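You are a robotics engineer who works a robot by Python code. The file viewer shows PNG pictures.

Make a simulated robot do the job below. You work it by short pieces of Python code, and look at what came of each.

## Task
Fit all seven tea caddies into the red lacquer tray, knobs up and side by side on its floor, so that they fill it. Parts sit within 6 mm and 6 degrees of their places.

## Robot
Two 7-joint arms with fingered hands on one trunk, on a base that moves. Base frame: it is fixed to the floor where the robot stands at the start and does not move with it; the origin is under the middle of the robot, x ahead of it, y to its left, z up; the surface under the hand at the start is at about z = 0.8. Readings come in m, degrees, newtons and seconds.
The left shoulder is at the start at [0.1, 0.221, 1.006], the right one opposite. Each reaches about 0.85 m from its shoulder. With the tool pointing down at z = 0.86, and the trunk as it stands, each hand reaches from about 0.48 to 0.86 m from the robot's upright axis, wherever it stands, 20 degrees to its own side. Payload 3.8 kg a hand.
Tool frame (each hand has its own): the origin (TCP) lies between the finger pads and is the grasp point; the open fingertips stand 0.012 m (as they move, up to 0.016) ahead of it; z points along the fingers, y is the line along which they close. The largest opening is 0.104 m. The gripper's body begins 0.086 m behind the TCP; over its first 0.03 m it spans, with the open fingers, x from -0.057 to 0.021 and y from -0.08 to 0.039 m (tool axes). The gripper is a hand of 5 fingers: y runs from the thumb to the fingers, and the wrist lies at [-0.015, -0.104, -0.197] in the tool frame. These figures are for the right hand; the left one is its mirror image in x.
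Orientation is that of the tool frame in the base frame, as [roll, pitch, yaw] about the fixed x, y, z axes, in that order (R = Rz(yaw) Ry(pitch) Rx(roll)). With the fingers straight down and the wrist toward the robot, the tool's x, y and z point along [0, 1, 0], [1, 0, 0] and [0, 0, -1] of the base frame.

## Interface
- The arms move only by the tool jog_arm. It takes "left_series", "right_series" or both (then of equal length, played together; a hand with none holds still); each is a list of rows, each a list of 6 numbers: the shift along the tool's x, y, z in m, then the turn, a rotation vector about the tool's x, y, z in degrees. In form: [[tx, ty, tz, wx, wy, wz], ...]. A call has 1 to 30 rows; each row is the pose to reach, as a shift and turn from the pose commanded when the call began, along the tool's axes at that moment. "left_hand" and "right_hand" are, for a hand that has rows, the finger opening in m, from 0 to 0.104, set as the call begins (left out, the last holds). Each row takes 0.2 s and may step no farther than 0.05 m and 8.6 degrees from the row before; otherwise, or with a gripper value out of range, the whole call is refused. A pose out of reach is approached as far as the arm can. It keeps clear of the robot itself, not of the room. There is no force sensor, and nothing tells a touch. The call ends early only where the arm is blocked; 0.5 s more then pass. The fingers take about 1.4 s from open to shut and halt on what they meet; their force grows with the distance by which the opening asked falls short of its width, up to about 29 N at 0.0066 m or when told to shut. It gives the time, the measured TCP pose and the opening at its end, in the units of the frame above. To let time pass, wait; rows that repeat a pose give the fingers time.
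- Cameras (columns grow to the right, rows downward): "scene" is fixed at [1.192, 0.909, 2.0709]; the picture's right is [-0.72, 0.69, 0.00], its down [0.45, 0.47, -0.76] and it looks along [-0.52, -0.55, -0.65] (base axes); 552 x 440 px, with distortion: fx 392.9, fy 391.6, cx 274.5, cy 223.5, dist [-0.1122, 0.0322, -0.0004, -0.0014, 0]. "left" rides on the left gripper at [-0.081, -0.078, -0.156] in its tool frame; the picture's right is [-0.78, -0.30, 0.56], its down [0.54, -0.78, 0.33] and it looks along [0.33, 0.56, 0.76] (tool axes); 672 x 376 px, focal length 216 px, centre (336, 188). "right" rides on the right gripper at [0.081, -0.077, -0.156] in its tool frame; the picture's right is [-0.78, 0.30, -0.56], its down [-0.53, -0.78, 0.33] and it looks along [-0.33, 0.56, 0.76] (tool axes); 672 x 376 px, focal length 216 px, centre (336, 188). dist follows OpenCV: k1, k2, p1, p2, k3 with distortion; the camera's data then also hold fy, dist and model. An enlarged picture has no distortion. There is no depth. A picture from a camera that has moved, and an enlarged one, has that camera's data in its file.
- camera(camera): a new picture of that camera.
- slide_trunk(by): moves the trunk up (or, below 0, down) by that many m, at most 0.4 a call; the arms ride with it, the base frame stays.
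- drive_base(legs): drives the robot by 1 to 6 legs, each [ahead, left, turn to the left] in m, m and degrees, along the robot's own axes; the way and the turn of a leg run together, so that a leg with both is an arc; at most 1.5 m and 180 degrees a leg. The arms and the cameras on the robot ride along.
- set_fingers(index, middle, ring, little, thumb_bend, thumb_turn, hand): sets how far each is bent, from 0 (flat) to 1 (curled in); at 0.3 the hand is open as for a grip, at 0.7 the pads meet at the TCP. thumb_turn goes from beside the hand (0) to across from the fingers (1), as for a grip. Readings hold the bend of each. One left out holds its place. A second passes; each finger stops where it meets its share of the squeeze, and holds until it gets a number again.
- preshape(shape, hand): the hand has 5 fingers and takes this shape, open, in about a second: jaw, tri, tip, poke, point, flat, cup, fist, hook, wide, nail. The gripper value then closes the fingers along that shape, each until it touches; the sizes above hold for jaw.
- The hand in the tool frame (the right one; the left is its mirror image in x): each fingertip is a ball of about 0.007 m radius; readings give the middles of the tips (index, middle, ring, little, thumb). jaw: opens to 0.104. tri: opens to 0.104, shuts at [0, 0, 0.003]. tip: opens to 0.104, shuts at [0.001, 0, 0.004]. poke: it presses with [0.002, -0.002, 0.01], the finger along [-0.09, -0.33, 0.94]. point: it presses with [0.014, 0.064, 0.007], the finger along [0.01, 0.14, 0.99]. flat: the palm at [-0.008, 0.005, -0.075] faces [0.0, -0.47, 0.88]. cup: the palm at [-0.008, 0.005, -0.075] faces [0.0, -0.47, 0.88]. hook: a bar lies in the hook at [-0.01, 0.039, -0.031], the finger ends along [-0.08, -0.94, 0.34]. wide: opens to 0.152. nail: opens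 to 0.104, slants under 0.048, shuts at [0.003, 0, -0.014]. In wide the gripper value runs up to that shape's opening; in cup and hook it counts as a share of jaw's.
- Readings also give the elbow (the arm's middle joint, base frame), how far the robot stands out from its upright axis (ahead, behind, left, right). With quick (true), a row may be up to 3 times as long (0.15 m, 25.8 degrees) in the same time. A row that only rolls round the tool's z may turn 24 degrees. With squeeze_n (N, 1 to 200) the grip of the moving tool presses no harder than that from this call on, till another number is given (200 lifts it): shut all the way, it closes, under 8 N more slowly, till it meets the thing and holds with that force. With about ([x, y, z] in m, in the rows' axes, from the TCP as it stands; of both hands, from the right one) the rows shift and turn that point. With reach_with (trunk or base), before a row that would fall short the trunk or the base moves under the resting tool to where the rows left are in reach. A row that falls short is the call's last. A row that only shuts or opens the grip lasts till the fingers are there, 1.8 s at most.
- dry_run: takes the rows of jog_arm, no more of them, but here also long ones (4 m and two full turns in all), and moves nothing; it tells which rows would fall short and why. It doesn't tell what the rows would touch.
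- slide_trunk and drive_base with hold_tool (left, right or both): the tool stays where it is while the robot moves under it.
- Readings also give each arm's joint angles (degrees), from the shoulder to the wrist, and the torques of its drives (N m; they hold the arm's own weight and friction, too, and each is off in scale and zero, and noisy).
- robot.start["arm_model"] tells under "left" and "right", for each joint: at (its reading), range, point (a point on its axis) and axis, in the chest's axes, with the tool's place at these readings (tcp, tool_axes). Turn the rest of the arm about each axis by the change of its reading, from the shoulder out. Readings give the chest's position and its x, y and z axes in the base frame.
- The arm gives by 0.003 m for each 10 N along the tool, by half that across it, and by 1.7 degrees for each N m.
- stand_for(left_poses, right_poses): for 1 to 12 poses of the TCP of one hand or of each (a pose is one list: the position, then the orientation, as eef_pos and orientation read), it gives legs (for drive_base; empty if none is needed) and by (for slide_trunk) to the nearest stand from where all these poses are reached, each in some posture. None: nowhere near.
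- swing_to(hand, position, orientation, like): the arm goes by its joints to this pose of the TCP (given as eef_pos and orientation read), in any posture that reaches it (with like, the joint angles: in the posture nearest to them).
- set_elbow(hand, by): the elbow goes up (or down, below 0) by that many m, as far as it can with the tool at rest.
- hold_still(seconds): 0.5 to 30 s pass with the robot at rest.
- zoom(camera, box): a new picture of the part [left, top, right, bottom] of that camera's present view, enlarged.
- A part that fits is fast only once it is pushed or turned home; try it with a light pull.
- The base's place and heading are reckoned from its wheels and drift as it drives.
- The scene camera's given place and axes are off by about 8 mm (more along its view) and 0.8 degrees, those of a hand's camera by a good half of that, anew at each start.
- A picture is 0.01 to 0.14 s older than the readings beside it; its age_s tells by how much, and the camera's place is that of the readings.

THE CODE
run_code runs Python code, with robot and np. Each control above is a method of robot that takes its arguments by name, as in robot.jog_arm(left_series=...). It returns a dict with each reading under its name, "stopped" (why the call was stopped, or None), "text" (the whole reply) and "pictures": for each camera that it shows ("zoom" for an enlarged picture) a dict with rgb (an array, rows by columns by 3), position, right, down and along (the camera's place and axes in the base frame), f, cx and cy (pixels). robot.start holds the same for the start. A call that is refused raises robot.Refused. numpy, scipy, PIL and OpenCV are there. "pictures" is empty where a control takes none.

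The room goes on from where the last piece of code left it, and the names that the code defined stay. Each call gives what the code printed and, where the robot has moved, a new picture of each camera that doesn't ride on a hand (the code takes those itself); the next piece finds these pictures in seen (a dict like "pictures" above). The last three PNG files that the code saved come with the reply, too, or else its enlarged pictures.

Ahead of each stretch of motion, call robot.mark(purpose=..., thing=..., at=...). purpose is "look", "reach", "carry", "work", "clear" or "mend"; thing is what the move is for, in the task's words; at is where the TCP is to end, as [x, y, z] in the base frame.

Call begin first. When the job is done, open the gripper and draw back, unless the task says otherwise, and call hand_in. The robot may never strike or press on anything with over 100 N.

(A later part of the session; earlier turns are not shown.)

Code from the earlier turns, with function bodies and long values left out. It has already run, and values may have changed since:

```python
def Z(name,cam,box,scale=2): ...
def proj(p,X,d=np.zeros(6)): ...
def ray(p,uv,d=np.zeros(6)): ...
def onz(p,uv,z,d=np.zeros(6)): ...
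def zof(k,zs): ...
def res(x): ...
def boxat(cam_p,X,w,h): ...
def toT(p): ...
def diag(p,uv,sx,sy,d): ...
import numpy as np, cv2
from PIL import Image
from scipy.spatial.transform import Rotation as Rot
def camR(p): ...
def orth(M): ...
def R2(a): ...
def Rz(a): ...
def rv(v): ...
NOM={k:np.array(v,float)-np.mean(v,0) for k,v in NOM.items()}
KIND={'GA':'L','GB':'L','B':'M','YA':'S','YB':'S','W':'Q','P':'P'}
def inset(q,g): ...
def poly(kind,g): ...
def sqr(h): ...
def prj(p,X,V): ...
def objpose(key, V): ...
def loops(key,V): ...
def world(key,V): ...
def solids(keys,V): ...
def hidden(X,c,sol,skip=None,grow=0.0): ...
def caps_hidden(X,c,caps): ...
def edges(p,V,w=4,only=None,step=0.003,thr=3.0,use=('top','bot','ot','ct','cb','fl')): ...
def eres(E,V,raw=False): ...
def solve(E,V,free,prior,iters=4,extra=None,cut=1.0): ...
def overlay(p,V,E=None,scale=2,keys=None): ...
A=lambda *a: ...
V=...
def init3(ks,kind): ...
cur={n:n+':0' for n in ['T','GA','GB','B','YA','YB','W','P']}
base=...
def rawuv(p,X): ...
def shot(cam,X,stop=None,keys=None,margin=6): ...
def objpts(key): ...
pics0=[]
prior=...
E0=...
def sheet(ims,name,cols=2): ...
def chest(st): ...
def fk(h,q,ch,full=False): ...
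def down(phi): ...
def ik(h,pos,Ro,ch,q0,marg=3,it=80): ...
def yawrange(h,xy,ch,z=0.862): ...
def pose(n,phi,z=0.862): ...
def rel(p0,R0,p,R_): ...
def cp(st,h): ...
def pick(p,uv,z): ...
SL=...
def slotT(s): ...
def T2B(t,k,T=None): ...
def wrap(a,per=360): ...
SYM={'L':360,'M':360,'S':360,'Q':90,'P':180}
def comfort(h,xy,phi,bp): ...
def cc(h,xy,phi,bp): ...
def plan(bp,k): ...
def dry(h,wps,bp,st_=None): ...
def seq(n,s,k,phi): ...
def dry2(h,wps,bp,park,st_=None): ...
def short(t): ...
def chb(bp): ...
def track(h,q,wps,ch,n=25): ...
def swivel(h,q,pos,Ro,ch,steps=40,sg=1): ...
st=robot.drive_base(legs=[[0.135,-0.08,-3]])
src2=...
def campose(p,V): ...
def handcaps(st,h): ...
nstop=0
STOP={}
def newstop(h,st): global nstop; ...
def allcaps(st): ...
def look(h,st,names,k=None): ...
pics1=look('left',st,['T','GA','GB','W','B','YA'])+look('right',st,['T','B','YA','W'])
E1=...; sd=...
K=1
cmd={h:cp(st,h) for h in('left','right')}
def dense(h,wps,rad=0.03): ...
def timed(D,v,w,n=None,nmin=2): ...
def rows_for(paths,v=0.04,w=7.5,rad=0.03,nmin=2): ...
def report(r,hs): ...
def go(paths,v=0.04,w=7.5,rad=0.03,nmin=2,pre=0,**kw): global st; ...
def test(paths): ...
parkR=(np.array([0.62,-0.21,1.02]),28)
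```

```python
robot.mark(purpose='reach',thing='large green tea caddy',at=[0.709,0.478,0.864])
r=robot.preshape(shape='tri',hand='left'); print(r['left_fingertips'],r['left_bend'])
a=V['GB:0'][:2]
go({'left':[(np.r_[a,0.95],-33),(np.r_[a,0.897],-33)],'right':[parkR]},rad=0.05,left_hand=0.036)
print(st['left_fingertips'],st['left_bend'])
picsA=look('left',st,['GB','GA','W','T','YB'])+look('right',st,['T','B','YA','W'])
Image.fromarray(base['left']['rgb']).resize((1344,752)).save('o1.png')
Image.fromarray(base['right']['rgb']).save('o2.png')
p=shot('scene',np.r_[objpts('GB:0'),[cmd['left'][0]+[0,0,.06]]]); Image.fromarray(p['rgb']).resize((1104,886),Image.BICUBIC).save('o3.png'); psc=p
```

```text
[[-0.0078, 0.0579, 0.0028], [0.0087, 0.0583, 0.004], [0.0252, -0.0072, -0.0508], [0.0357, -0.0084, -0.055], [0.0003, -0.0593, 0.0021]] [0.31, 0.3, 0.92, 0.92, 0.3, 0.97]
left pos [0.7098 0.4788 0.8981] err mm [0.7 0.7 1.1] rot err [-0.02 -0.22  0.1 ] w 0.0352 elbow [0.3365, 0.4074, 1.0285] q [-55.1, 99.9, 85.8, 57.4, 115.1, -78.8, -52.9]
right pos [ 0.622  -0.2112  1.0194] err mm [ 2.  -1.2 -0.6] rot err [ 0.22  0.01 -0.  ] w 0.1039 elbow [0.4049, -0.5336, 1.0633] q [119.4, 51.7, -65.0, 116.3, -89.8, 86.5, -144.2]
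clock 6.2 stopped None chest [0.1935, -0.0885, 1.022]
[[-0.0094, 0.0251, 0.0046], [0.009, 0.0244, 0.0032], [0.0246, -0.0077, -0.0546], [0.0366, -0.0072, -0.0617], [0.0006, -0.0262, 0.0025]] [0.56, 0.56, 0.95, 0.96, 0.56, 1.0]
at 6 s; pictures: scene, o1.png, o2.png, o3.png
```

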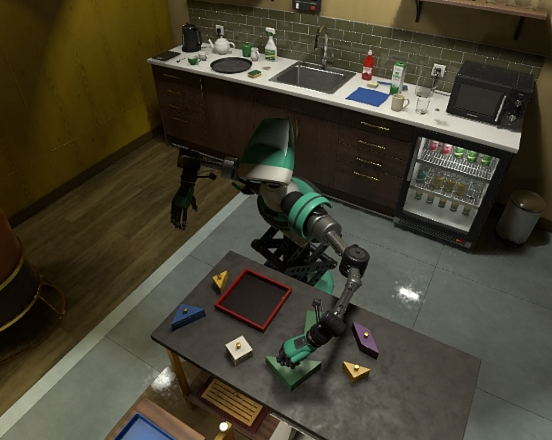

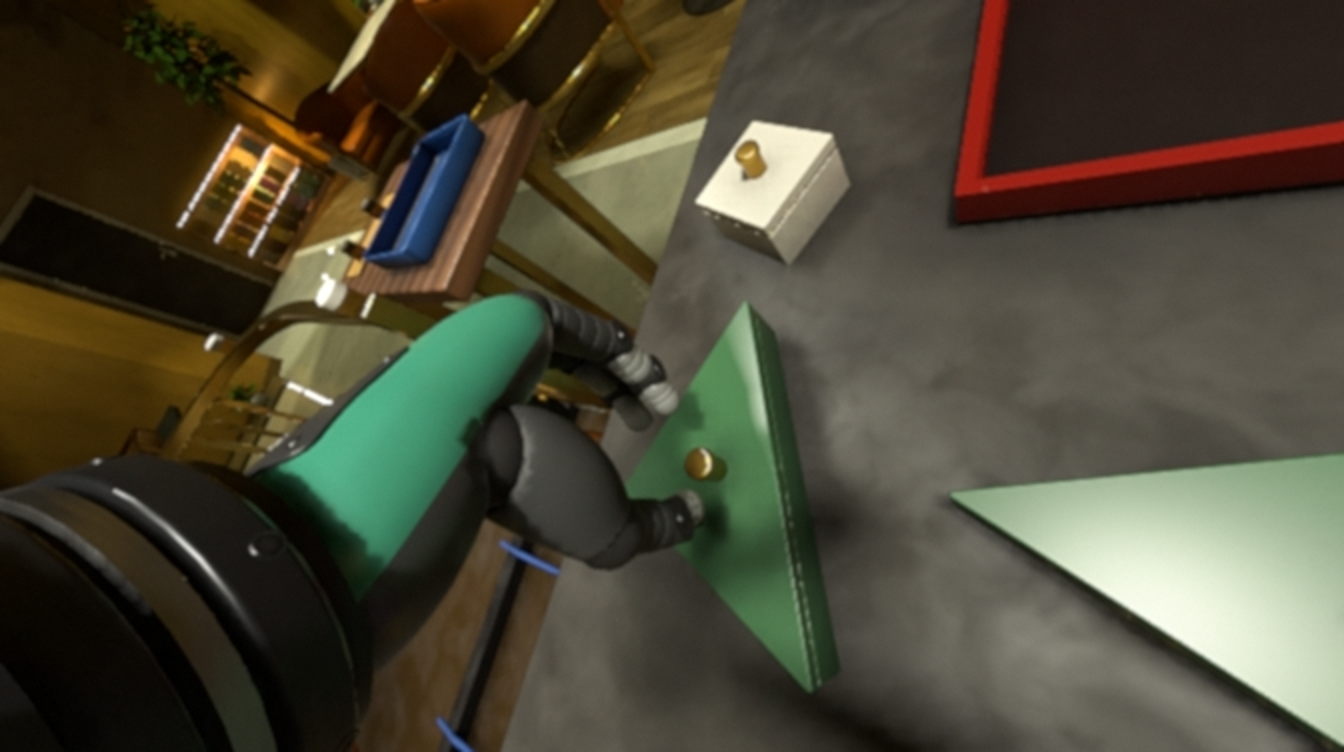

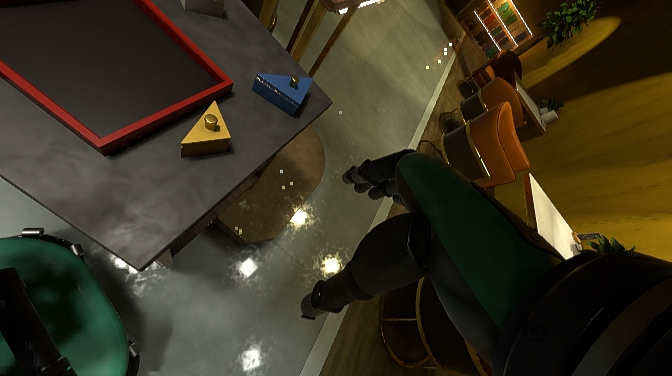

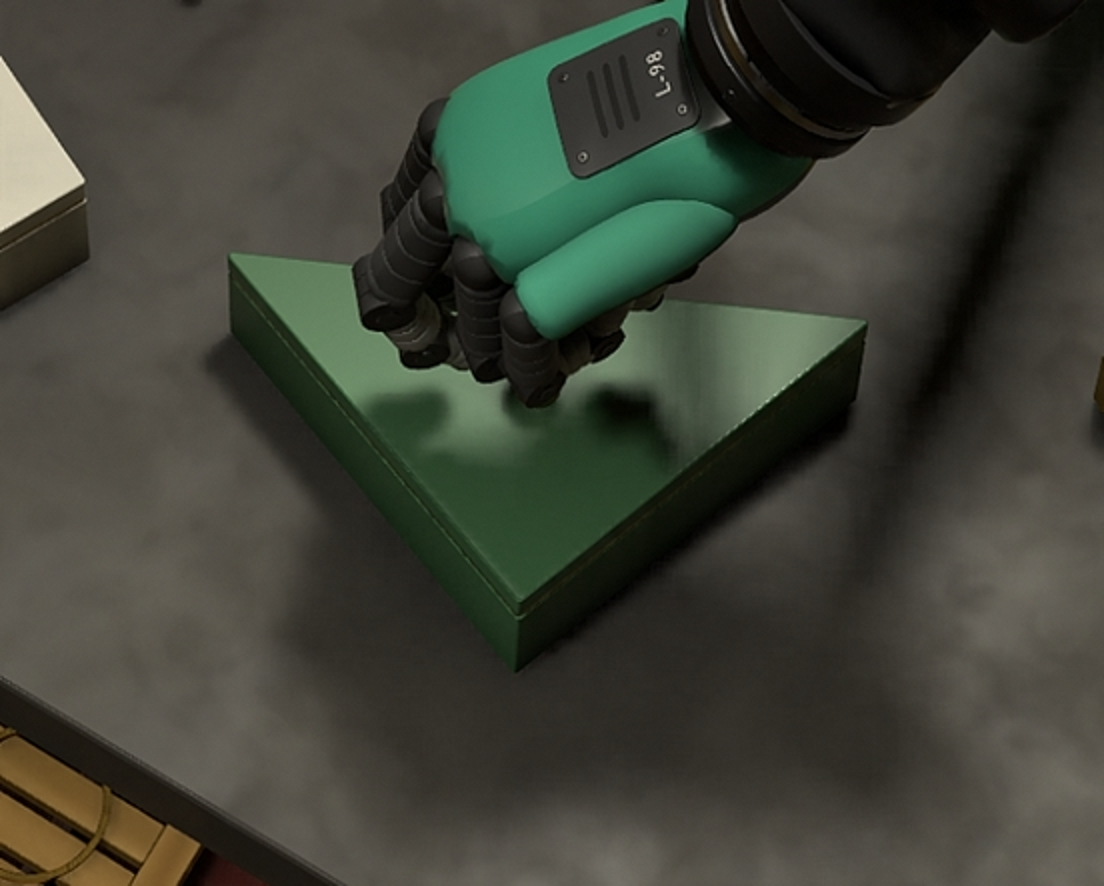

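```python
EALL=E0+E1
def fit_new(pics,ws=(14,6,3),free=None,verbose=True):
    stops=sorted({p['stop'] for p in pics if p.get('stop')})
    for w in ws:
        En=sum([edges(p,V,w,only=[p['main']],use=('top','ot') if w>5 else ('top','bot','ot','cb','fl')) for p in pics],[])
        pr=dict(prior)
        for k in stops: pr[k]=(np.zeros(6),[.005]*3+[.01]*3)
        sd,med=solve(En,V,stops+(free or []),pr,cut=max(1,w/4))
    return En
EA=fit_new(picsA); EALL=EALL+EA
def refit(show=True):
    global SD
    SD,med=solve(EALL,V,[k for k in V if k!='hc' and (':' not in k or any(e['key']==k for e in EALL))],prior,iters=3,extra=EXTRA)
    if show:
        print('median px',med)
        for k in SD: print(k,V[k],SD[k])
EXTRA=None
refit()
def tips(st,h):
    p,Rr=cp(st,h); return p+np.array(st[h+'_fingertips'])@Rr.T
def tipview(h,st,name,cam=None,scale=2):
    T=tips(st,h)[[0,1,4]]; cam=cam or h; p=shot(cam,T,stop=base[cam].get('stop'),margin=14)
    im=cv2.resize(p['rgb'],None,fx=scale,fy=scale,interpolation=cv2.INTER_CUBIC); im=(255*(im/255.)**0.6).astype(np.uint8); c,Rc=campose(p,V)
    for t in T:
        uv=prj(p,t,V)[0]*scale; cv2.circle(im,tuple(np.int32(uv*16)),int(16*scale*0.007*p['f']/((t-c)@Rc[:,2])),(255,0,0),1,cv2.LINE_AA,4); print(uv)
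    Image.fromarray(im).save(name); return p
ptl=tipview('left',st,'o2.png'); ptr=tipview('right',st,'o3.png')
sheet([overlay(p,V,EA,1) for p in picsA],'o1.png',3)
```

```text
median px 0.17354891680495727
Ds [-0.0095  0.0016  0.0016 -0.0147 -0.0065 -0.0028] [0.0026 0.002  0.0033 0.0008 0.0019 0.0017]
Dr [ 0.0045 -0.0062  0.0068 -0.0039 -0.0038 -0.0089] [0.0014 0.0012 0.0017 0.0015 0.0011 0.0019]
Dl [ 0.0045 -0.0036 -0.003   0.0054  0.004   0.0031] [0.0017 0.0015 0.0018 0.0015 0.001  0.0019]
ztop [0.8465] [0.0022]
H [0.045] [0.0002]
zrim [0.8309] [0.0023]
fl [0.0074] [0.0005]
ho [0.111] [0.0003]
hi [0.1008] [0.0004]
cd [0.0032] [0.0005]
gL [0.0004] [0.0001]
gM [0.0004] [0.0001]
gS [0.0003] [0.0001]
gQ [0.0003] [0.0001]
gP [0.0005] [0.0001]
T:0 [0.6028 0.1484 0.2903] [0.0011 0.0011 0.0025]
GA:0 [0.5174 0.4107 0.6512] [0.0015 0.0015 0.0027]
GB:0 [0.7137 0.4729 3.056 ] [0.0015 0.0015 0.0027]
B:0 [0.8476 0.0392 0.5767] [0.001  0.0009 0.0029]
YA:0 [ 0.6516 -0.0055  1.3925] [0.001  0.001  0.0032]
YB:0 [0.5662 0.6251 2.8249] [0.0018 0.0018 0.0047]
W:0 [ 0.7955  0.2903 -0.1702] [0.0012 0.0011 0.003 ]
P:0 [0.4418 0.5701 0.9939] [0.0018 0.0019 0.003 ]
odo [-0.0017 -0.0014 -0.0007] [0.0006 0.0008 0.001 ]
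stop1l [ 0.0005  0.0001 -0.0007 -0.0024  0.0015  0.0002] [0.0004 0.0004 0.0003 0.0008 0.0007 0.0009]
stop2r [ 0.0004  0.0001 -0.     -0.0026 -0.0018  0.0009] [0.0004 0.0004 0.0003 0.001  0.0009 0.0009]
stop3l [0.0002 0.0002 0.0004 0.0013 0.0015 0.0008] [0.0004 0.0004 0.0004 0.0011 0.0012 0.0011]
stop4r [-0.001  -0.0004  0.0014 -0.0046  0.0013 -0.0031] [0.0005 0.0005 0.0004 0.0012 0.0015 0.0012]
[702.9563 129.5798]
[569.4249 216.7154]
[769.4931 625.3483]
[735.5733  67.8766]
[796.2422 107.2252]
[546.4401 685.0539]
at 6 s; pictures: o2.png, o3.png
```

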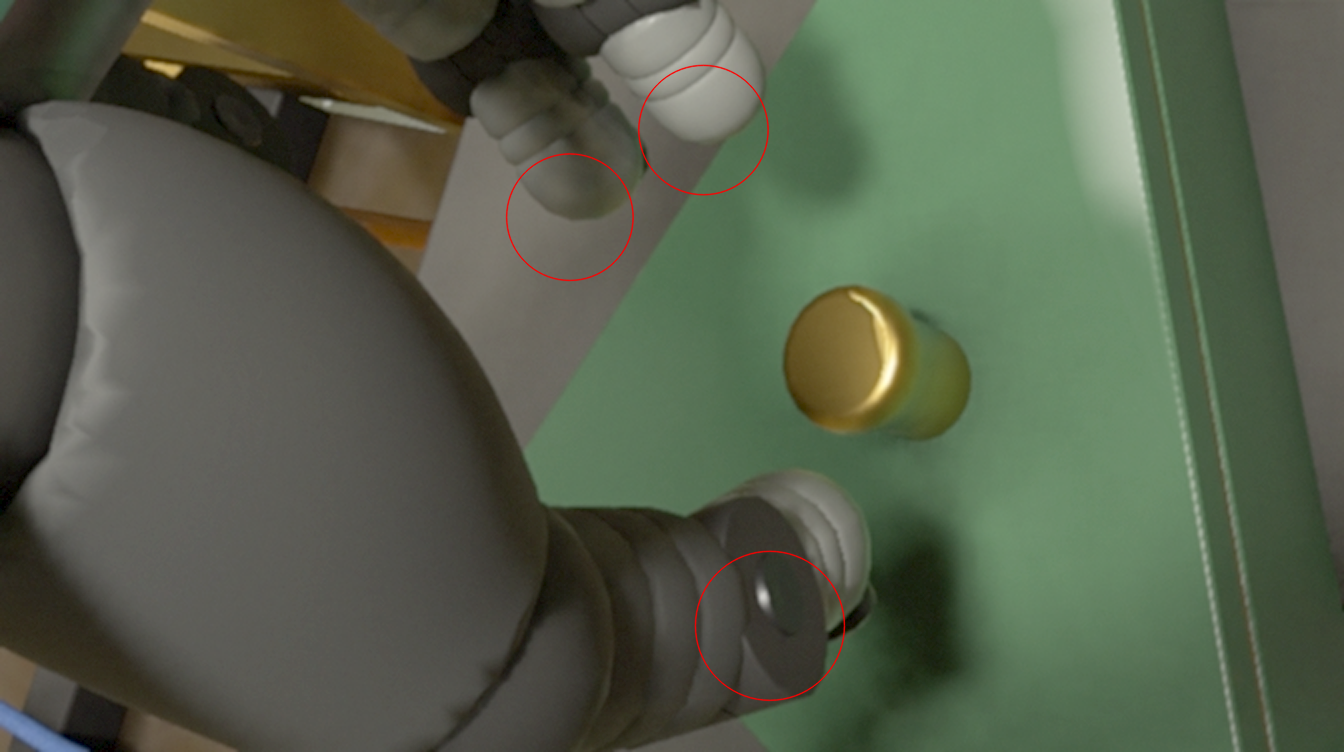

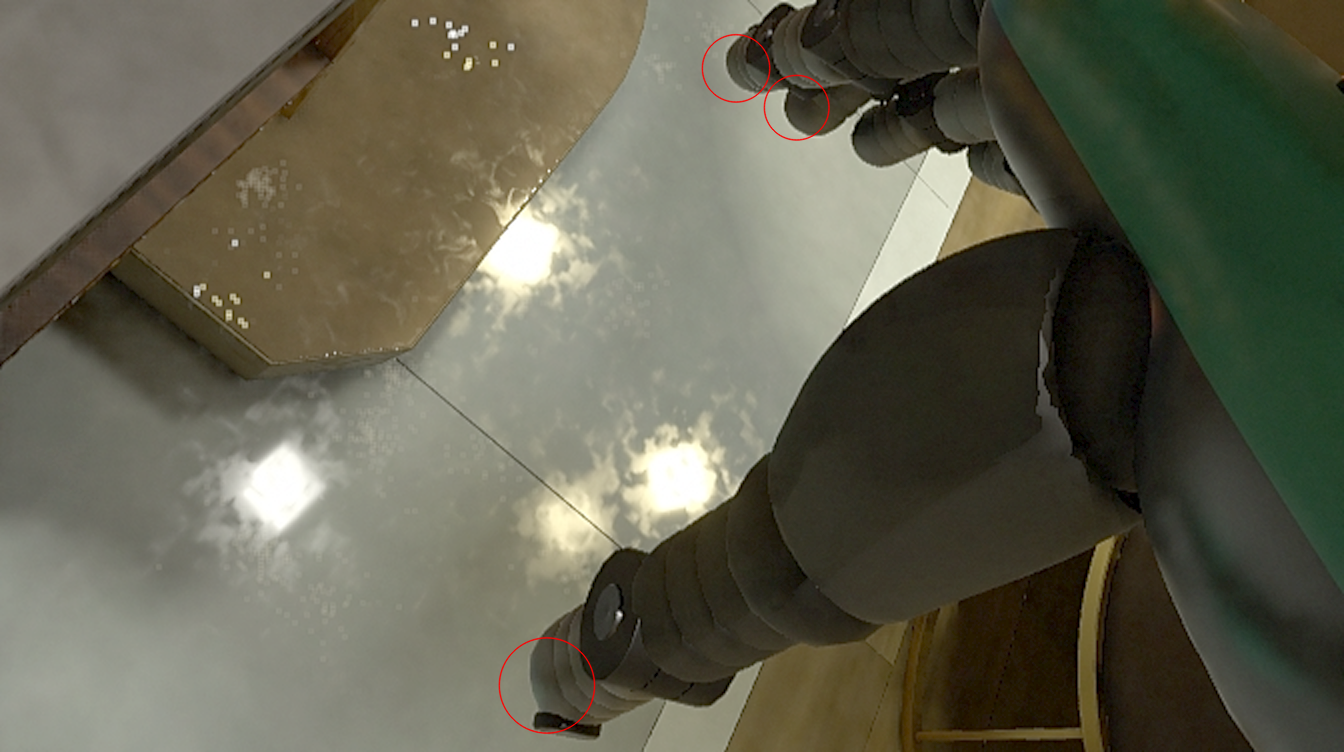

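```python
TIPS=[]
def addtips(p,st,h,uvs,scale=2):
    q=dict(p); q['stop']=None
    for t,uv in zip(tips(st,h)[[0,1,4]],uvs):
        if uv is not None: TIPS.append((q,t,np.array(uv)/scale))
addtips(ptl,st,'left',[(700,78),(582,156),(797,544)]); addtips(ptr,st,'right',[(760,60),(816,104),(579,675)])
def EXTRA(V): return np.concatenate([(prj(q,t,V)[0]-uv)*np.linalg.norm(t-q['position'])/q['f']/0.0008 for q,t,uv in TIPS])
SP=[.0015]*3+[np.radians(.25)]*3
for k in STOP: prior[k]=(np.zeros(6),SP)
for h in('left','right'):
    k='stop0'+h[0]; V[k]=np.zeros(6); prior[k]=(np.zeros(6),SP); STOP[k]=(h,robot.start)
    for p in pics0:
        if p['cam']==h: p['stop']=k
def newstop(h,st):
    global nstop
    nstop+=1; k=f'stop{nstop}{h[0]}'; V[k]=np.zeros(6); prior[k]=(np.zeros(6),SP)
    b=robot.camera(camera=h)['pictures'][h]; base[h]=dict(b,cam=h,stop=k); STOP[k]=(h,st); return k
refit(); print(EXTRA(V))
def truehand(p,st,h):
    # tool pose in the fitted world, from a hand picture
    c1,R1=campose(p,V); c0,R0=campose(dict(p,stop=None,odo=None),V); pp,Rr=cp(st,h); Q=R1@R0.T
    return c1+Q@(pp-c0),Q@Rr
for p in (pics0[8],pics0[14],pics1[0],pics1[6],picsA[0],picsA[-1]):
    h,s_=STOP[p['stop']]; pt,Rt=truehand(p,s_,h); pp,Rr=cp(s_,h)
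    print(p['stop'],((pt-pp)*1000).round(1),np.degrees(Rot.from_matrix(Rt@Rr.T).as_rotvec()).round(2),s_['robot x, y, heading'])
    c0,R0=np.array(p['position']),orth(camR(p)); print('    cam in tool',Rr.T@(c0-pp),Rr.T@R0[:,2])
sheet([overlay(p,V,EA,1) for p in picsA],'o1.png',3)
```

```text
median px 0.16148264530824719
Ds [-0.0042  0.0033 -0.0048 -0.0146 -0.0071 -0.0037] [0.0025 0.0017 0.0038 0.0008 0.0018 0.0016]
Dr [-0.0011 -0.0048  0.0063 -0.0042 -0.0022 -0.0081] [0.0006 0.0006 0.0011 0.0024 0.0024 0.0025]
Dl [ 0.0037  0.0024 -0.0032  0.0033  0.004   0.0028] [0.0006 0.0007 0.0014 0.0024 0.0024 0.0026]
ztop [0.843] [0.0017]
H [0.0453] [0.0002]
zrim [0.8273] [0.0017]
fl [0.0073] [0.0005]
ho [0.1116] [0.0003]
hi [0.1013] [0.0004]
cd [0.0031] [0.0005]
gL [0.0002] [0.0001]
gM [0.0003] [0.0001]
gS [0.0002] [0.0001]
gQ [0.0001] [0.0001]
gP [0.0003] [0.0001]
T:0 [0.6005 0.152  0.2918] [0.0011 0.0009 0.0023]
GA:0 [0.5142 0.4155 0.6526] [0.0012 0.0012 0.0025]
GB:0 [0.7115 0.4785 3.0573] [0.0014 0.0013 0.0026]
B:0 [0.8465 0.0426 0.5782] [0.0015 0.0011 0.0027]
YA:0 [ 0.6496 -0.0026  1.3935] [0.0012 0.001  0.003 ]
YB:0 [0.5631 0.6312 2.8259] [0.0015 0.0016 0.0046]
W:0 [ 0.7939  0.2949 -0.1689] [0.0014 0.001  0.0029]
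P:0 [0.4381 0.5758 0.9944] [0.0014 0.0016 0.0029]
odo [-0.0018 -0.0016 -0.0002] [0.0016 0.0018 0.0031]
stop1l [ 0.0006 -0.0007 -0.0008 -0.0015  0.0002 -0.0002] [0.0009 0.0009 0.0009 0.0023 0.0023 0.0024]
stop2r [ 0.0025 -0.0001 -0.0006 -0.0013 -0.0048 -0.0002] [0.0009 0.001  0.0009 0.0024 0.0024 0.0024]
stop3l [0.0014 0.0006 0.0007 0.0033 0.002  0.    ] [0.0009 0.0011 0.001  0.0024 0.0024 0.0025]
stop4r [-0.0034 -0.0016  0.0022 -0.0021  0.0077 -0.0037] [0.0011 0.0012 0.001  0.0026 0.0027 0.0025]
stop0l [-0.0007  0.      0.0001  0.0014 -0.0002 -0.0002] [0.0011 0.0011 0.0011 0.0026 0.0023 0.0028]
stop0r [ 0.0015  0.     -0.0014  0.0013 -0.0021 -0.001 ] [0.0011 0.0012 0.001  0.0027 0.0025 0.0028]
[ 1.9539 -1.1987 -0.1057  0.1235 -1.8685  1.2661 -0.8644  1.0569  0.0737 -0.274   0.4101 -0.5589]
stop0r [-2.1 -2.1  1.7] [0.09 0.03 0.12] [-0.0014, 0.0018, 0.3]
    cam in tool [ 0.079  -0.0773 -0.1556] [-0.3345  0.5553  0.7614]
stop0l [-1.2 -1.2  0.3] [-0.02 -0.07 -0.05] [-0.0014, 0.0018, 0.3]
    cam in tool [-0.083  -0.0765 -0.1558] [0.3339 0.5559 0.7612]
stop1l [-0.3 -1.   0.4] [0.01 0.07 0.05] [0.1308, -0.0881, -2.9]
    cam in tool [-0.0824 -0.0781 -0.1547] [0.3347 0.5571 0.76  ]
stop2r [-0.  -1.2  1.4] [0.2  0.2  0.06] [0.1308, -0.0881, -2.9]
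    cam in tool [ 0.08   -0.0782 -0.1554] [-0.3319  0.5567  0.7616]
stop3l [-0.7 -0.9 -1.6] [-0.17  0.01 -0.14] [0.1308, -0.0881, -2.9]
    cam in tool [-0.081  -0.0765 -0.1545] [0.3344 0.555  0.7617]
stop4r [ 0.7  1.9 -2.2] [-0.4  -0.3  -0.05] [0.1308, -0.0881, -2.9]
    cam in tool [ 0.0807 -0.0794 -0.1553] [-0.3325  0.5556  0.762 ]
at 6 s; pictures: none, as the robot has not moved
```

```python
c=robot.camera(camera='left'); print(c.keys()); print(c['pictures']['left']['position'],base['left']['position'],picsA[0]['position'],ptl['position'])
for p in (pics0[8],pics0[14],pics1[0],pics1[6],picsA[0],picsA[-1]):
    h,s_=STOP[p['stop']]; pp,Rr=cp(s_,h); print(h,(Rr.T@orth(camR(p))).T.ravel())
print(seen.keys())
```

```text
dict_keys(['stopped', 'text', 'taken', 'pictures'])
[0.601  0.4524 1.0522] [0.601  0.4524 1.0522] [0.601  0.4524 1.0522] [0.601  0.4524 1.0522]
right [-0.7758  0.2965 -0.557  -0.5351 -0.777   0.3316 -0.3345  0.5553  0.7614]
left [-0.7756 -0.2969  0.5571  0.5357 -0.7764  0.3321  0.3339  0.5559  0.7612]
left [-0.7748 -0.2963  0.5584  0.5363 -0.7758  0.3325  0.3347  0.5571  0.76  ]
right [-0.7772  0.2962 -0.5552 -0.5346 -0.7761  0.3343 -0.3319  0.5567  0.7616]
left [-0.7758 -0.2968  0.5568  0.5351 -0.7771  0.3314  0.3344  0.555   0.7617]
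right [-0.7776  0.2956 -0.5549 -0.5336 -0.7771  0.3338 -0.3325  0.5556  0.762 ]
dict_keys(['scene'])
at 6 s; pictures: none, as the robot has not moved
```

```python
Mr=orth(np.array([[-0.7762,0.2964,-0.5566],[-0.5351,-0.7766,0.3326],[-0.3337,0.5559,0.7613]]).T)
Ml=orth(np.array([[-0.7762,-0.2964,0.5566],[0.5351,-0.7766,0.3326],[0.3337,0.5559,0.7613]]).T)
MOUNT={'right':(A(.081,-.0775,-.156),Mr),'left':(A(-.081,-.0775,-.156),Ml)}
def nomtool(p):
    m,M=MOUNT[p['cam']]; Rr=orth(camR(p))@M.T; return np.array(p['position'])-Rr@m,Rr
def truehand(p):
    c1,R1=campose(p,V); c0,R0=campose(dict(p,stop=None,odo=None),V); pp,Rr=nomtool(p); Q=R1@R0.T
    return c1+Q@(pp-c0),Q@Rr
TIPS=[]
def addtips(p,st,h,uvs,scale=2):
    q=dict(p); q['stop']=None; pp,Rr=nomtool(p)
    for t,uv in zip(np.array(st[h+'_fingertips'])[[0,1,4]],uvs):
        if uv is not None: TIPS.append((q,pp+Rr@t,np.array(uv)/scale))
addtips(ptl,st,'left',[(700,78),(582,156),(797,544)]); addtips(ptr,st,'right',[(760,60),(816,104),(579,675)])
s_=open('vis.py').read()
import textwrap
def polyV(k,V): return inset(NOM[k]*V['U'][0],V['g'][0])
i0=s_.index('def loops'); i1=s_.index('def hidden')
exec(s_[i0:i1].replace("poly(k,V['g'+k][0])","polyV(k,V)"))
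for k in 'LMSQP': V.pop('g'+k)
V['U']=A(.0502); V['g']=A(.0005)
refit(); print(EXTRA(V))
for p in (pics0[8],pics0[14],pics1[0],pics1[6],picsA[0],picsA[-1]):
    h,s_=STOP[p['stop']]; pt,Rt=truehand(p); pp,Rr=cp(s_,h)
    print(p['stop'],pt,((pt-pp)*1000).round(1),np.degrees(Rot.from_matrix(Rt@Rr.T).as_rotvec()).round(2))
print(cmd['left'][0],np.degrees(Rot.from_matrix(truehand(picsA[0])[1]@cmd['left'][1].T).as_rotvec()))
sheet([overlay(p,V,EA,1) for p in picsA],'o1.png',3)
```

```text
median px 0.1717316577839884
Ds [-0.0054  0.0034 -0.0038 -0.0146 -0.0058 -0.0025] [0.0025 0.0017 0.0038 0.0008 0.0018 0.0016]
Dr [-0.0021 -0.0033  0.0062 -0.0057 -0.0022 -0.007 ] [0.0006 0.0006 0.0011 0.0024 0.0024 0.0025]
Dl [ 0.0041  0.0025 -0.0028  0.0044  0.0044  0.0041] [0.0006 0.0007 0.0014 0.0024 0.0024 0.0026]
ztop [0.8423] [0.0017]
H [0.0452] [0.0002]
zrim [0.8266] [0.0017]
fl [0.0073] [0.0005]
ho [0.1116] [0.0003]
hi [0.1013] [0.0004]
cd [0.0032] [0.0005]
T:0 [0.5996 0.1516 0.2901] [0.0011 0.0009 0.0023]
GA:0 [0.5138 0.4153 0.6507] [0.0012 0.0012 0.0025]
GB:0 [0.7112 0.4778 3.0555] [0.0014 0.0013 0.0026]
B:0 [0.8455 0.0418 0.5765] [0.0015 0.0011 0.0027]
YA:0 [ 0.6485 -0.003   1.3918] [0.0012 0.001  0.003 ]
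YB:0 [0.5631 0.6309 2.824 ] [0.0015 0.0016 0.0046]
W:0 [ 0.7933  0.2942 -0.1707] [0.0014 0.001  0.0029]
P:0 [0.438  0.5757 0.9933] [0.0014 0.0016 0.0029]
odo [-0.0016 -0.0018  0.0002] [0.0016 0.0018 0.0031]
stop1l [ 0.0008 -0.0001 -0.0009 -0.0017  0.0003 -0.0001] [0.0009 0.0009 0.0009 0.0023 0.0023 0.0024]
stop2r [ 0.0029 -0.0006 -0.0005 -0.0011 -0.0036 -0.0004] [0.0009 0.001  0.0009 0.0024 0.0024 0.0024]
stop3l [0.0016 0.0005 0.0007 0.0029 0.0026 0.0004] [0.0009 0.0011 0.001  0.0024 0.0024 0.0025]
stop4r [-0.0034 -0.0018  0.0023 -0.0012  0.0077 -0.0034] [0.0011 0.0012 0.001  0.0026 0.0027 0.0025]
stop0l [-0.0008  0.0006 -0.      0.0011 -0.0001  0.0003] [0.0011 0.0011 0.0011 0.0026 0.0023 0.0028]
stop0r [ 0.0019 -0.0002 -0.0011  0.0017 -0.0017 -0.0005] [0.0011 0.0012 0.001  0.0027 0.0025 0.0028]
U [0.0502] [0.0002]
g [0.0003] [0.0001]
[ 1.8994 -1.1442 -0.0572  0.1407 -1.9591  0.8513 -0.9522  1.1266 -0.0302 -0.1945  0.2909 -0.2699]
stop0r [0.4915 0.0618 1.1103] [-1.2 -4.5  1.5] [0.04 0.03 0.1 ]
stop0l [0.3232 0.4699 1.0961] [-0.7 -2.8  0.1] [ 0.03 -0.04 -0.06]
stop1l [0.4826 0.3685 1.0963] [-1.4 -2.  -0.8] [0.12 0.01 0.01]
stop2r [ 0.6284 -0.0479  1.1114] [-0.  -2.   1.1] [0.26 0.11 0.07]
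stop3l [0.7098 0.4773 0.8948] [-0.  -1.5 -3.3] [-0.08  0.08 -0.15]
stop4r [ 0.6212 -0.2098  1.0163] [-0.8  1.4 -3.1] [-0.25 -0.27 -0.09]
[0.7091 0.4781 0.897 ] [-0.1051 -0.1443 -0.0453]
at 6 s; pictures: none, as the robot has not moved
```

```python
def grasp(h,n,phi,dz=0.0135,off=(0,0.001),sq=12):
    Rr=down(phi); t=np.r_[V[cur[n]][:2],V['ztop'][0]+dz]-Rr@np.array([off[0],off[1],0])
    if go({h:[(t,Rr)]},v=0.015) is None: return
    global st
    st=robot.jog_arm(**{h+'_series':[[0]*6],h+'_hand':0.0},squeeze_n=sq); report(st,[h]); print(st[h+'_fingertips'],st[h+'_bend'])
cmd['left']=truehand(picsA[0])
grasp('left','GB',-33)
picsB=look('left',st,['GB','GA','W','T'])+look('scene',st,['GB'])
ptl2=tipview('left',st,'o2.png')
sheet([overlay(p,V,None,1) for p in picsB],'o1.png',2)
```

```text
left pos [0.71   0.4807 0.8597] err mm [-0.4  2.3  3.9] rot err [0.39 0.23 0.  ] w 0.0352 elbow [0.3327, 0.4121, 1.0228] q [-58.4, 98.8, 82.8, 58.8, 118.0, -73.9, -55.1]
clock 7.3 stopped None chest [0.1935, -0.0884, 1.022]
left pos [0.7101 0.481  0.8592] err mm [-0.3  2.6  3.4] rot err [0.47 0.17 0.  ] w 0.007 elbow [0.3327, 0.4121, 1.0228] q [-58.4, 98.7, 82.8, 58.8, 118.0, -73.8, -55.2]
clock 9.2 stopped None chest [0.1937, -0.0884, 1.022]
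[[-0.0081, 0.0101, 0.0043], [0.0089, 0.0087, 0.003], [0.0244, -0.007, -0.0604], [0.0359, -0.0068, -0.0658], [0.0001, -0.0105, 0.003]] [0.67, 0.68, 0.98, 0.99, 0.67, 1.0]
[761.9299 229.3542]
[591.4023 346.9849]
[749.9666 514.981 ]
at 9 s; pictures: scene, o2.png, o1.png
```

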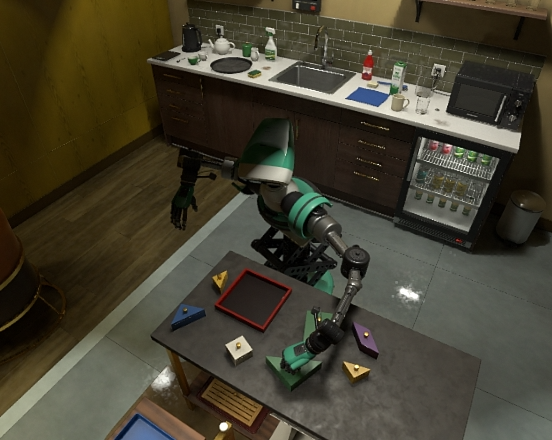

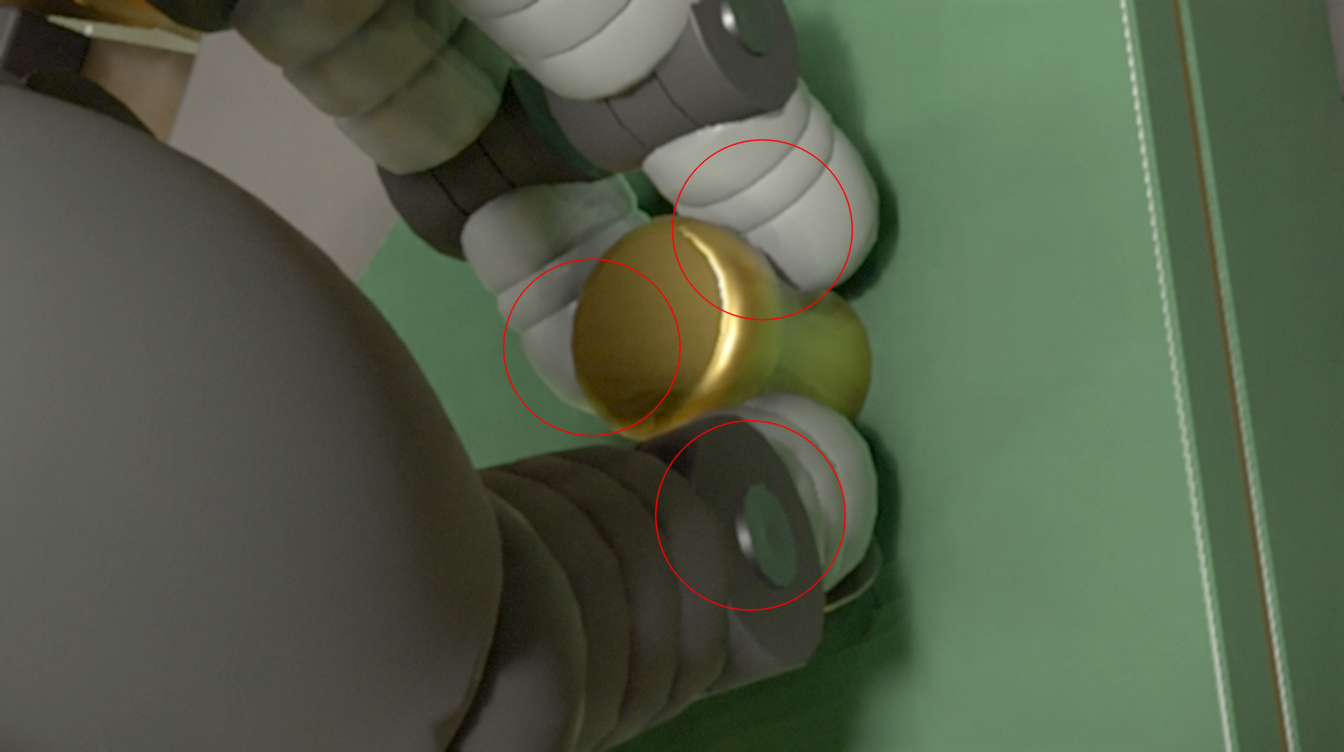

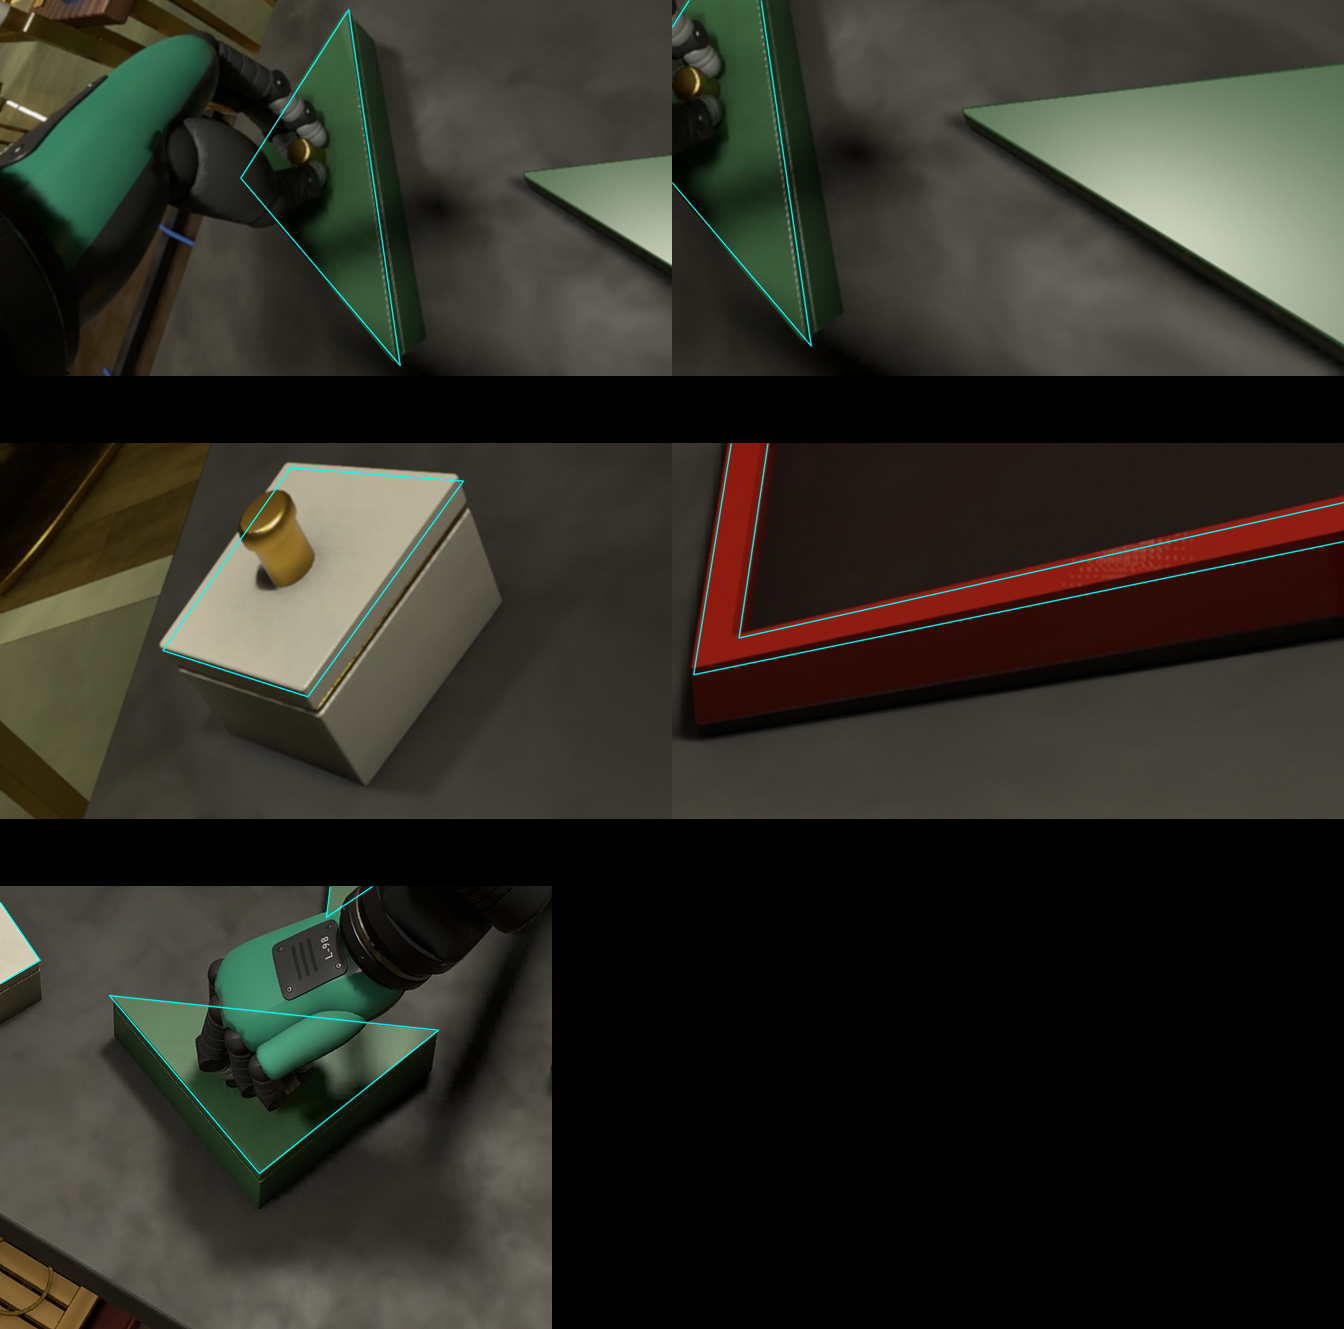

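```python
from scipy.optimize import linprog
def slotT(s):
    kind,q=SL[s]; q=np.array(q,float)-2; c=q.mean(0); d=q-c; n=NOM[kind]
    return np.r_[c*V['U'][0],np.arctan2((n[:,0]*d[:,1]-n[:,1]*d[:,0]).sum(),(n*d).sum())]
def B2T(b):
    T=V[cur['T']]; a=T[2]+K*np.pi/2; return np.r_[R2(-a)@(b[:2]-T[:2]),b[2]-a]
def polyat(kind,t): return polyV(kind,V)@R2(t[2]).T+t[:2]
def sep(a,b):
    best=(-9,None)
    for q,r,sg in((a,b,1),(b,a,-1)):
        for i in range(len(q)):
            e=q[(i+1)%len(q)]-q[i]; n=np.array([e[1],-e[0]])/np.linalg.norm(e); d=((r-q[i])@n).min()
            if d>best[0]+1e-9: best=(d,n*sg)
    return best   # gap, normal from a to b
ORDER=['L1','L2','P','S2','S1','Q','M']; WHO={'L1':'GB','L2':'GA','P':'P','S2':'YB','S1':'YA','Q':'W','M':'B'}
placed={}
def gaps(kind,t,others):
    q=polyat(kind,t); hi=V['hi'][0]; out={}
    for nm,n in(('far',(0,-1)),('near',(0,1)),('right',(-1,0)),('left',(1,0))):
        g=hi-(q@np.array(n)).max()
        if g<0.012: out[nm]=(g,-np.array(n,float))
    for s,to in others.items():
        g,n=sep(polyat(SL[s][0],to),q)
        if g<0.012: out[s]=(g,n)
    return out
def gstr(G): return {k:round(v[0]*1000,1) for k,v in G.items()}
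PUSH={'L1':(-1,-1),'L2':(-1,-1),'P':(0.15,-1),'S2':(0.3,-1),'S1':(-1,0.2),'Q':(-1,-1),'M':None}
def target(s,others,c=0.0003,mode='push',lim=0.004):
    kind=SL[s][0]; t=slotT(s).copy(); G=gaps(kind,t,others); N=np.array([v[1] for v in G.values()]); g=np.array([v[0] for v in G.values()])
    if mode=='push' and PUSH[s] is not None:
        r=linprog(-np.array(PUSH[s],float),A_ub=-N,b_ub=g-c,bounds=[(-lim,lim)]*2)
        if r.success: t[:2]+=r.x; return t
    r=linprog([0,0,-1],A_ub=np.c_[-N,np.ones(len(N))],b_ub=g,bounds=[(-lim,lim)]*2+[(None,0.003)]); m=r.x[2]-1e-5
    from scipy.optimize import minimize
    x=minimize(lambda x:(x@x),r.x[:2]*1000,constraints=[{'type':'ineq','fun':lambda x:N@x+(g-m)*1000}],method='SLSQP').x/1000
    t[:2]+=x; return t
oth={}
for s in ORDER:
    te=target(s,oth,mode='entry'); t=target(s,oth); print(s,'shift',((t-slotT(s))[:2]*1000).round(1),gstr(gaps(SL[s][0],t,oth)),'| entry',((te-slotT(s))[:2]*1000).round(1),gstr(gaps(SL[s][0],te,oth))); oth[s]=t
def free_copy(n,tag):
    t,Rr=objpose(cur[n],V); k=f'{n}:{tag}'; yaw=np.arctan2(Rr[1,0],Rr[0,0]); w=Rot.from_matrix(Rr@Rz(-yaw)).as_rotvec()
    V[k]=np.r_[t,yaw,w[0],w[1]]; old=cur[n]; cur[n]=k; return old,k
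def rekey(pics,old,k):
    for p in pics:
        p['keys']=[k if x==old else x for x in p['keys']]
        if p['main']==old: p['main']=k
old,k=free_copy('GB','g'); rekey(picsB,old,k)
EB=fit_new(picsB,free=[k]); print(V[k],V['GB:0'])
ph,Rh=truehand(picsB[0]); t,Rp=objpose(k,V); print('hand',ph,(ph-cmd['left'][0])*1000,np.degrees(Rot.from_matrix(Rh@cmd['left'][1].T).as_rotvec()),'knob base in tool',Rh.T@(t-ph))
```

```text
L1 shift [-1.  -1.4] {'far': np.float64(0.3), 'near': np.float64(3.1), 'right': np.float64(0.3)} | entry [0.4 0. ] {'far': np.float64(1.7), 'near': np.float64(1.7), 'right': np.float64(1.7)}
L2 shift [-1. -1.] {'far': np.float64(0.3), 'right': np.float64(0.7), 'left': np.float64(2.6), 'L1': np.float64(0.3)} | entry [ 0.7 -0.3] {'far': np.float64(1.0), 'right': np.float64(2.4), 'left': np.float64(1.0), 'L1': np.float64(1.0)}
P shift [ 1.  -1.4] {'far': np.float64(0.3), 'left': np.float64(0.3), 'L2': np.float64(1.7)} | entry [-1.7  3.2] {'far': np.float64(4.9), 'left': np.float64(3.0), 'L2': np.float64(3.0)}
S2 shift [ 1.3 -3.6] {'L1': np.float64(3.8), 'L2': np.float64(0.3), 'P': np.float64(0.3)} | entry [-1.4  2.9] {'L1': np.float64(3.3), 'L2': np.float64(3.0), 'P': np.float64(3.0)}
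S1 shift [-1.4  1. ] {'near': np.float64(0.3), 'right': np.float64(0.3), 'L1': np.float64(2.0)} | entry [ 2.8 -1.7] {'near': np.float64(3.0), 'right': np.float64(4.5), 'L1': np.float64(3.0)}
Q shift [-2.6  0.2] {'near': np.float64(1.2), 'L1': np.float64(0.6), 'L2': np.float64(2.6), 'P': np.float64(4.7), 'S2': np.float64(6.0), 'S1': np.float64(0.3)} | entry [ 0.5 -0.5] {'near': np.float64(1.9), 'L1': np.float64(2.2), 'L2': np.float64(1.9), 'P': np.float64(2.0), 'S2': np.float64(3.3), 'S1': np.float64(3.0)}
M shift [0.1 0.1] {'near': np.float64(1.1), 'left': np.float64(1.1), 'P': np.float64(1.1), 'S2': np.float64(2.9), 'S1': np.float64(2.7), 'Q': np.float64(2.5)} | entry [0.1 0.1] {'near': np.float64(1.1), 'left': np.float64(1.1), 'P': np.float64(1.1), 'S2': np.float64(2.9), 'S1': np.float64(2.7), 'Q': np.float64(2.5)}
[ 0.7111  0.4788  0.8431  3.054   0.0034 -0.0049] [0.7112 0.4778 3.0555]
hand [0.7101 0.4791 0.857 ] [-0.3107  0.7294  1.1618] [ 0.4753  0.3906 -0.1142] knob base in tool [0.0003 0.0012 0.0139]
at 9 s; pictures: none, as the robot has not moved
```

```python
def zfloor_top(): return V['ztop'][0]+V['fl'][0]
def hand_for(n,h,tT,dz,hp=None):
    ph,Rh=hp or cmd[h]; t,Rp=objpose(cur[n],V); b=T2B(tT,K); Q=Rz(b[2])@Rp.T
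    return np.r_[b[:2],zfloor_top()+dz]+Q@(ph-t),Q@Rh
def symfix(n,tT,want):
    # pick the symmetric turn of the slot nearest to the wanted turn
    _,Rp=objpose(cur[n],V); yaw=np.arctan2(Rp[1,0],Rp[0,0]); D=np.degrees(T2B(tT,K)[2]-yaw); D2=want+wrap(D-want,SYM[KIND[n]])
    return np.r_[tT[:2],tT[2]+np.radians(D2-D)]
def inhand(n,h):
    ph,Rh=cmd[h]; t,Rp=objpose(cur[n],V); return Rh.T@(t-ph),Rh.T@Rp
def setheld(n,h,ih,tag):
    ph,Rh=cmd[h]; t=ph+Rh@ih[0]; Rr=Rh@ih[1]; yaw=np.arctan2(Rr[1,0],Rr[0,0]); w=Rot.from_matrix(Rr@Rz(-yaw)).as_rotvec()
    k=f'{n}:{tag}'; V[k]=np.r_[t,yaw,w[0],w[1]]; cur[n]=k; return k
def slerp(Ra,Rb,s): return Ra@rv(Rot.from_matrix(Ra.T@Rb).as_rotvec()*s)
def carry(n,h,tT,dz,zc=0.94,via=None):
    ih=inhand(n,h); p1,R1=hand_for(n,h,tT,dz); p0,R0=cmd[h]
    robot.mark(purpose='carry',thing=THING[n],at=[float(x) for x in p1-[0,0,dz]])
    wp=[(np.r_[p0[:2],zc],R0)]+([(np.r_[via,zc],slerp(R0,R1,.5))] if via is not None else [])+[(np.r_[p1[:2],zc],R1),(p1,R1)]
    if go({h:wp},v=0.035,w=7,rad=0.035) is None: return None
    return setheld(n,h,ih,f'h{nstop}')
THING={'GA':'large green tea caddy','GB':'large green tea caddy','P':'purple tea caddy','YA':'small yellow tea caddy','YB':'small yellow tea caddy','W':'white square tea caddy','B':'blue tea caddy'}
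cmd['left']=truehand(picsB[0])
tE=slotT('L1')+[0.002,0,0]
k=carry('GB','left',tE,0.031)
picsC=look('left',st,['GB','T','B','YA','W'])+look('scene',st,['GB','T'])+look('right',st,['GB','T','YA','B'])
sheet([overlay(p,V,None,1) for p in picsC],'o1.png',3)
```

```text
left pos [0.6179 0.0882 0.8983] err mm [ 0.5 -0.4  3.8] rot err [-0.41 -0.05  0.07] w 0.0057 elbow [0.4113, 0.3569, 1.0943] q [-42.7, 121.5, 77.1, 132.7, 74.7, -99.9, 106.6]
clock 13.0 stopped None chest [0.1946, -0.0877, 1.0242]
at 13 s; pictures: scene
```

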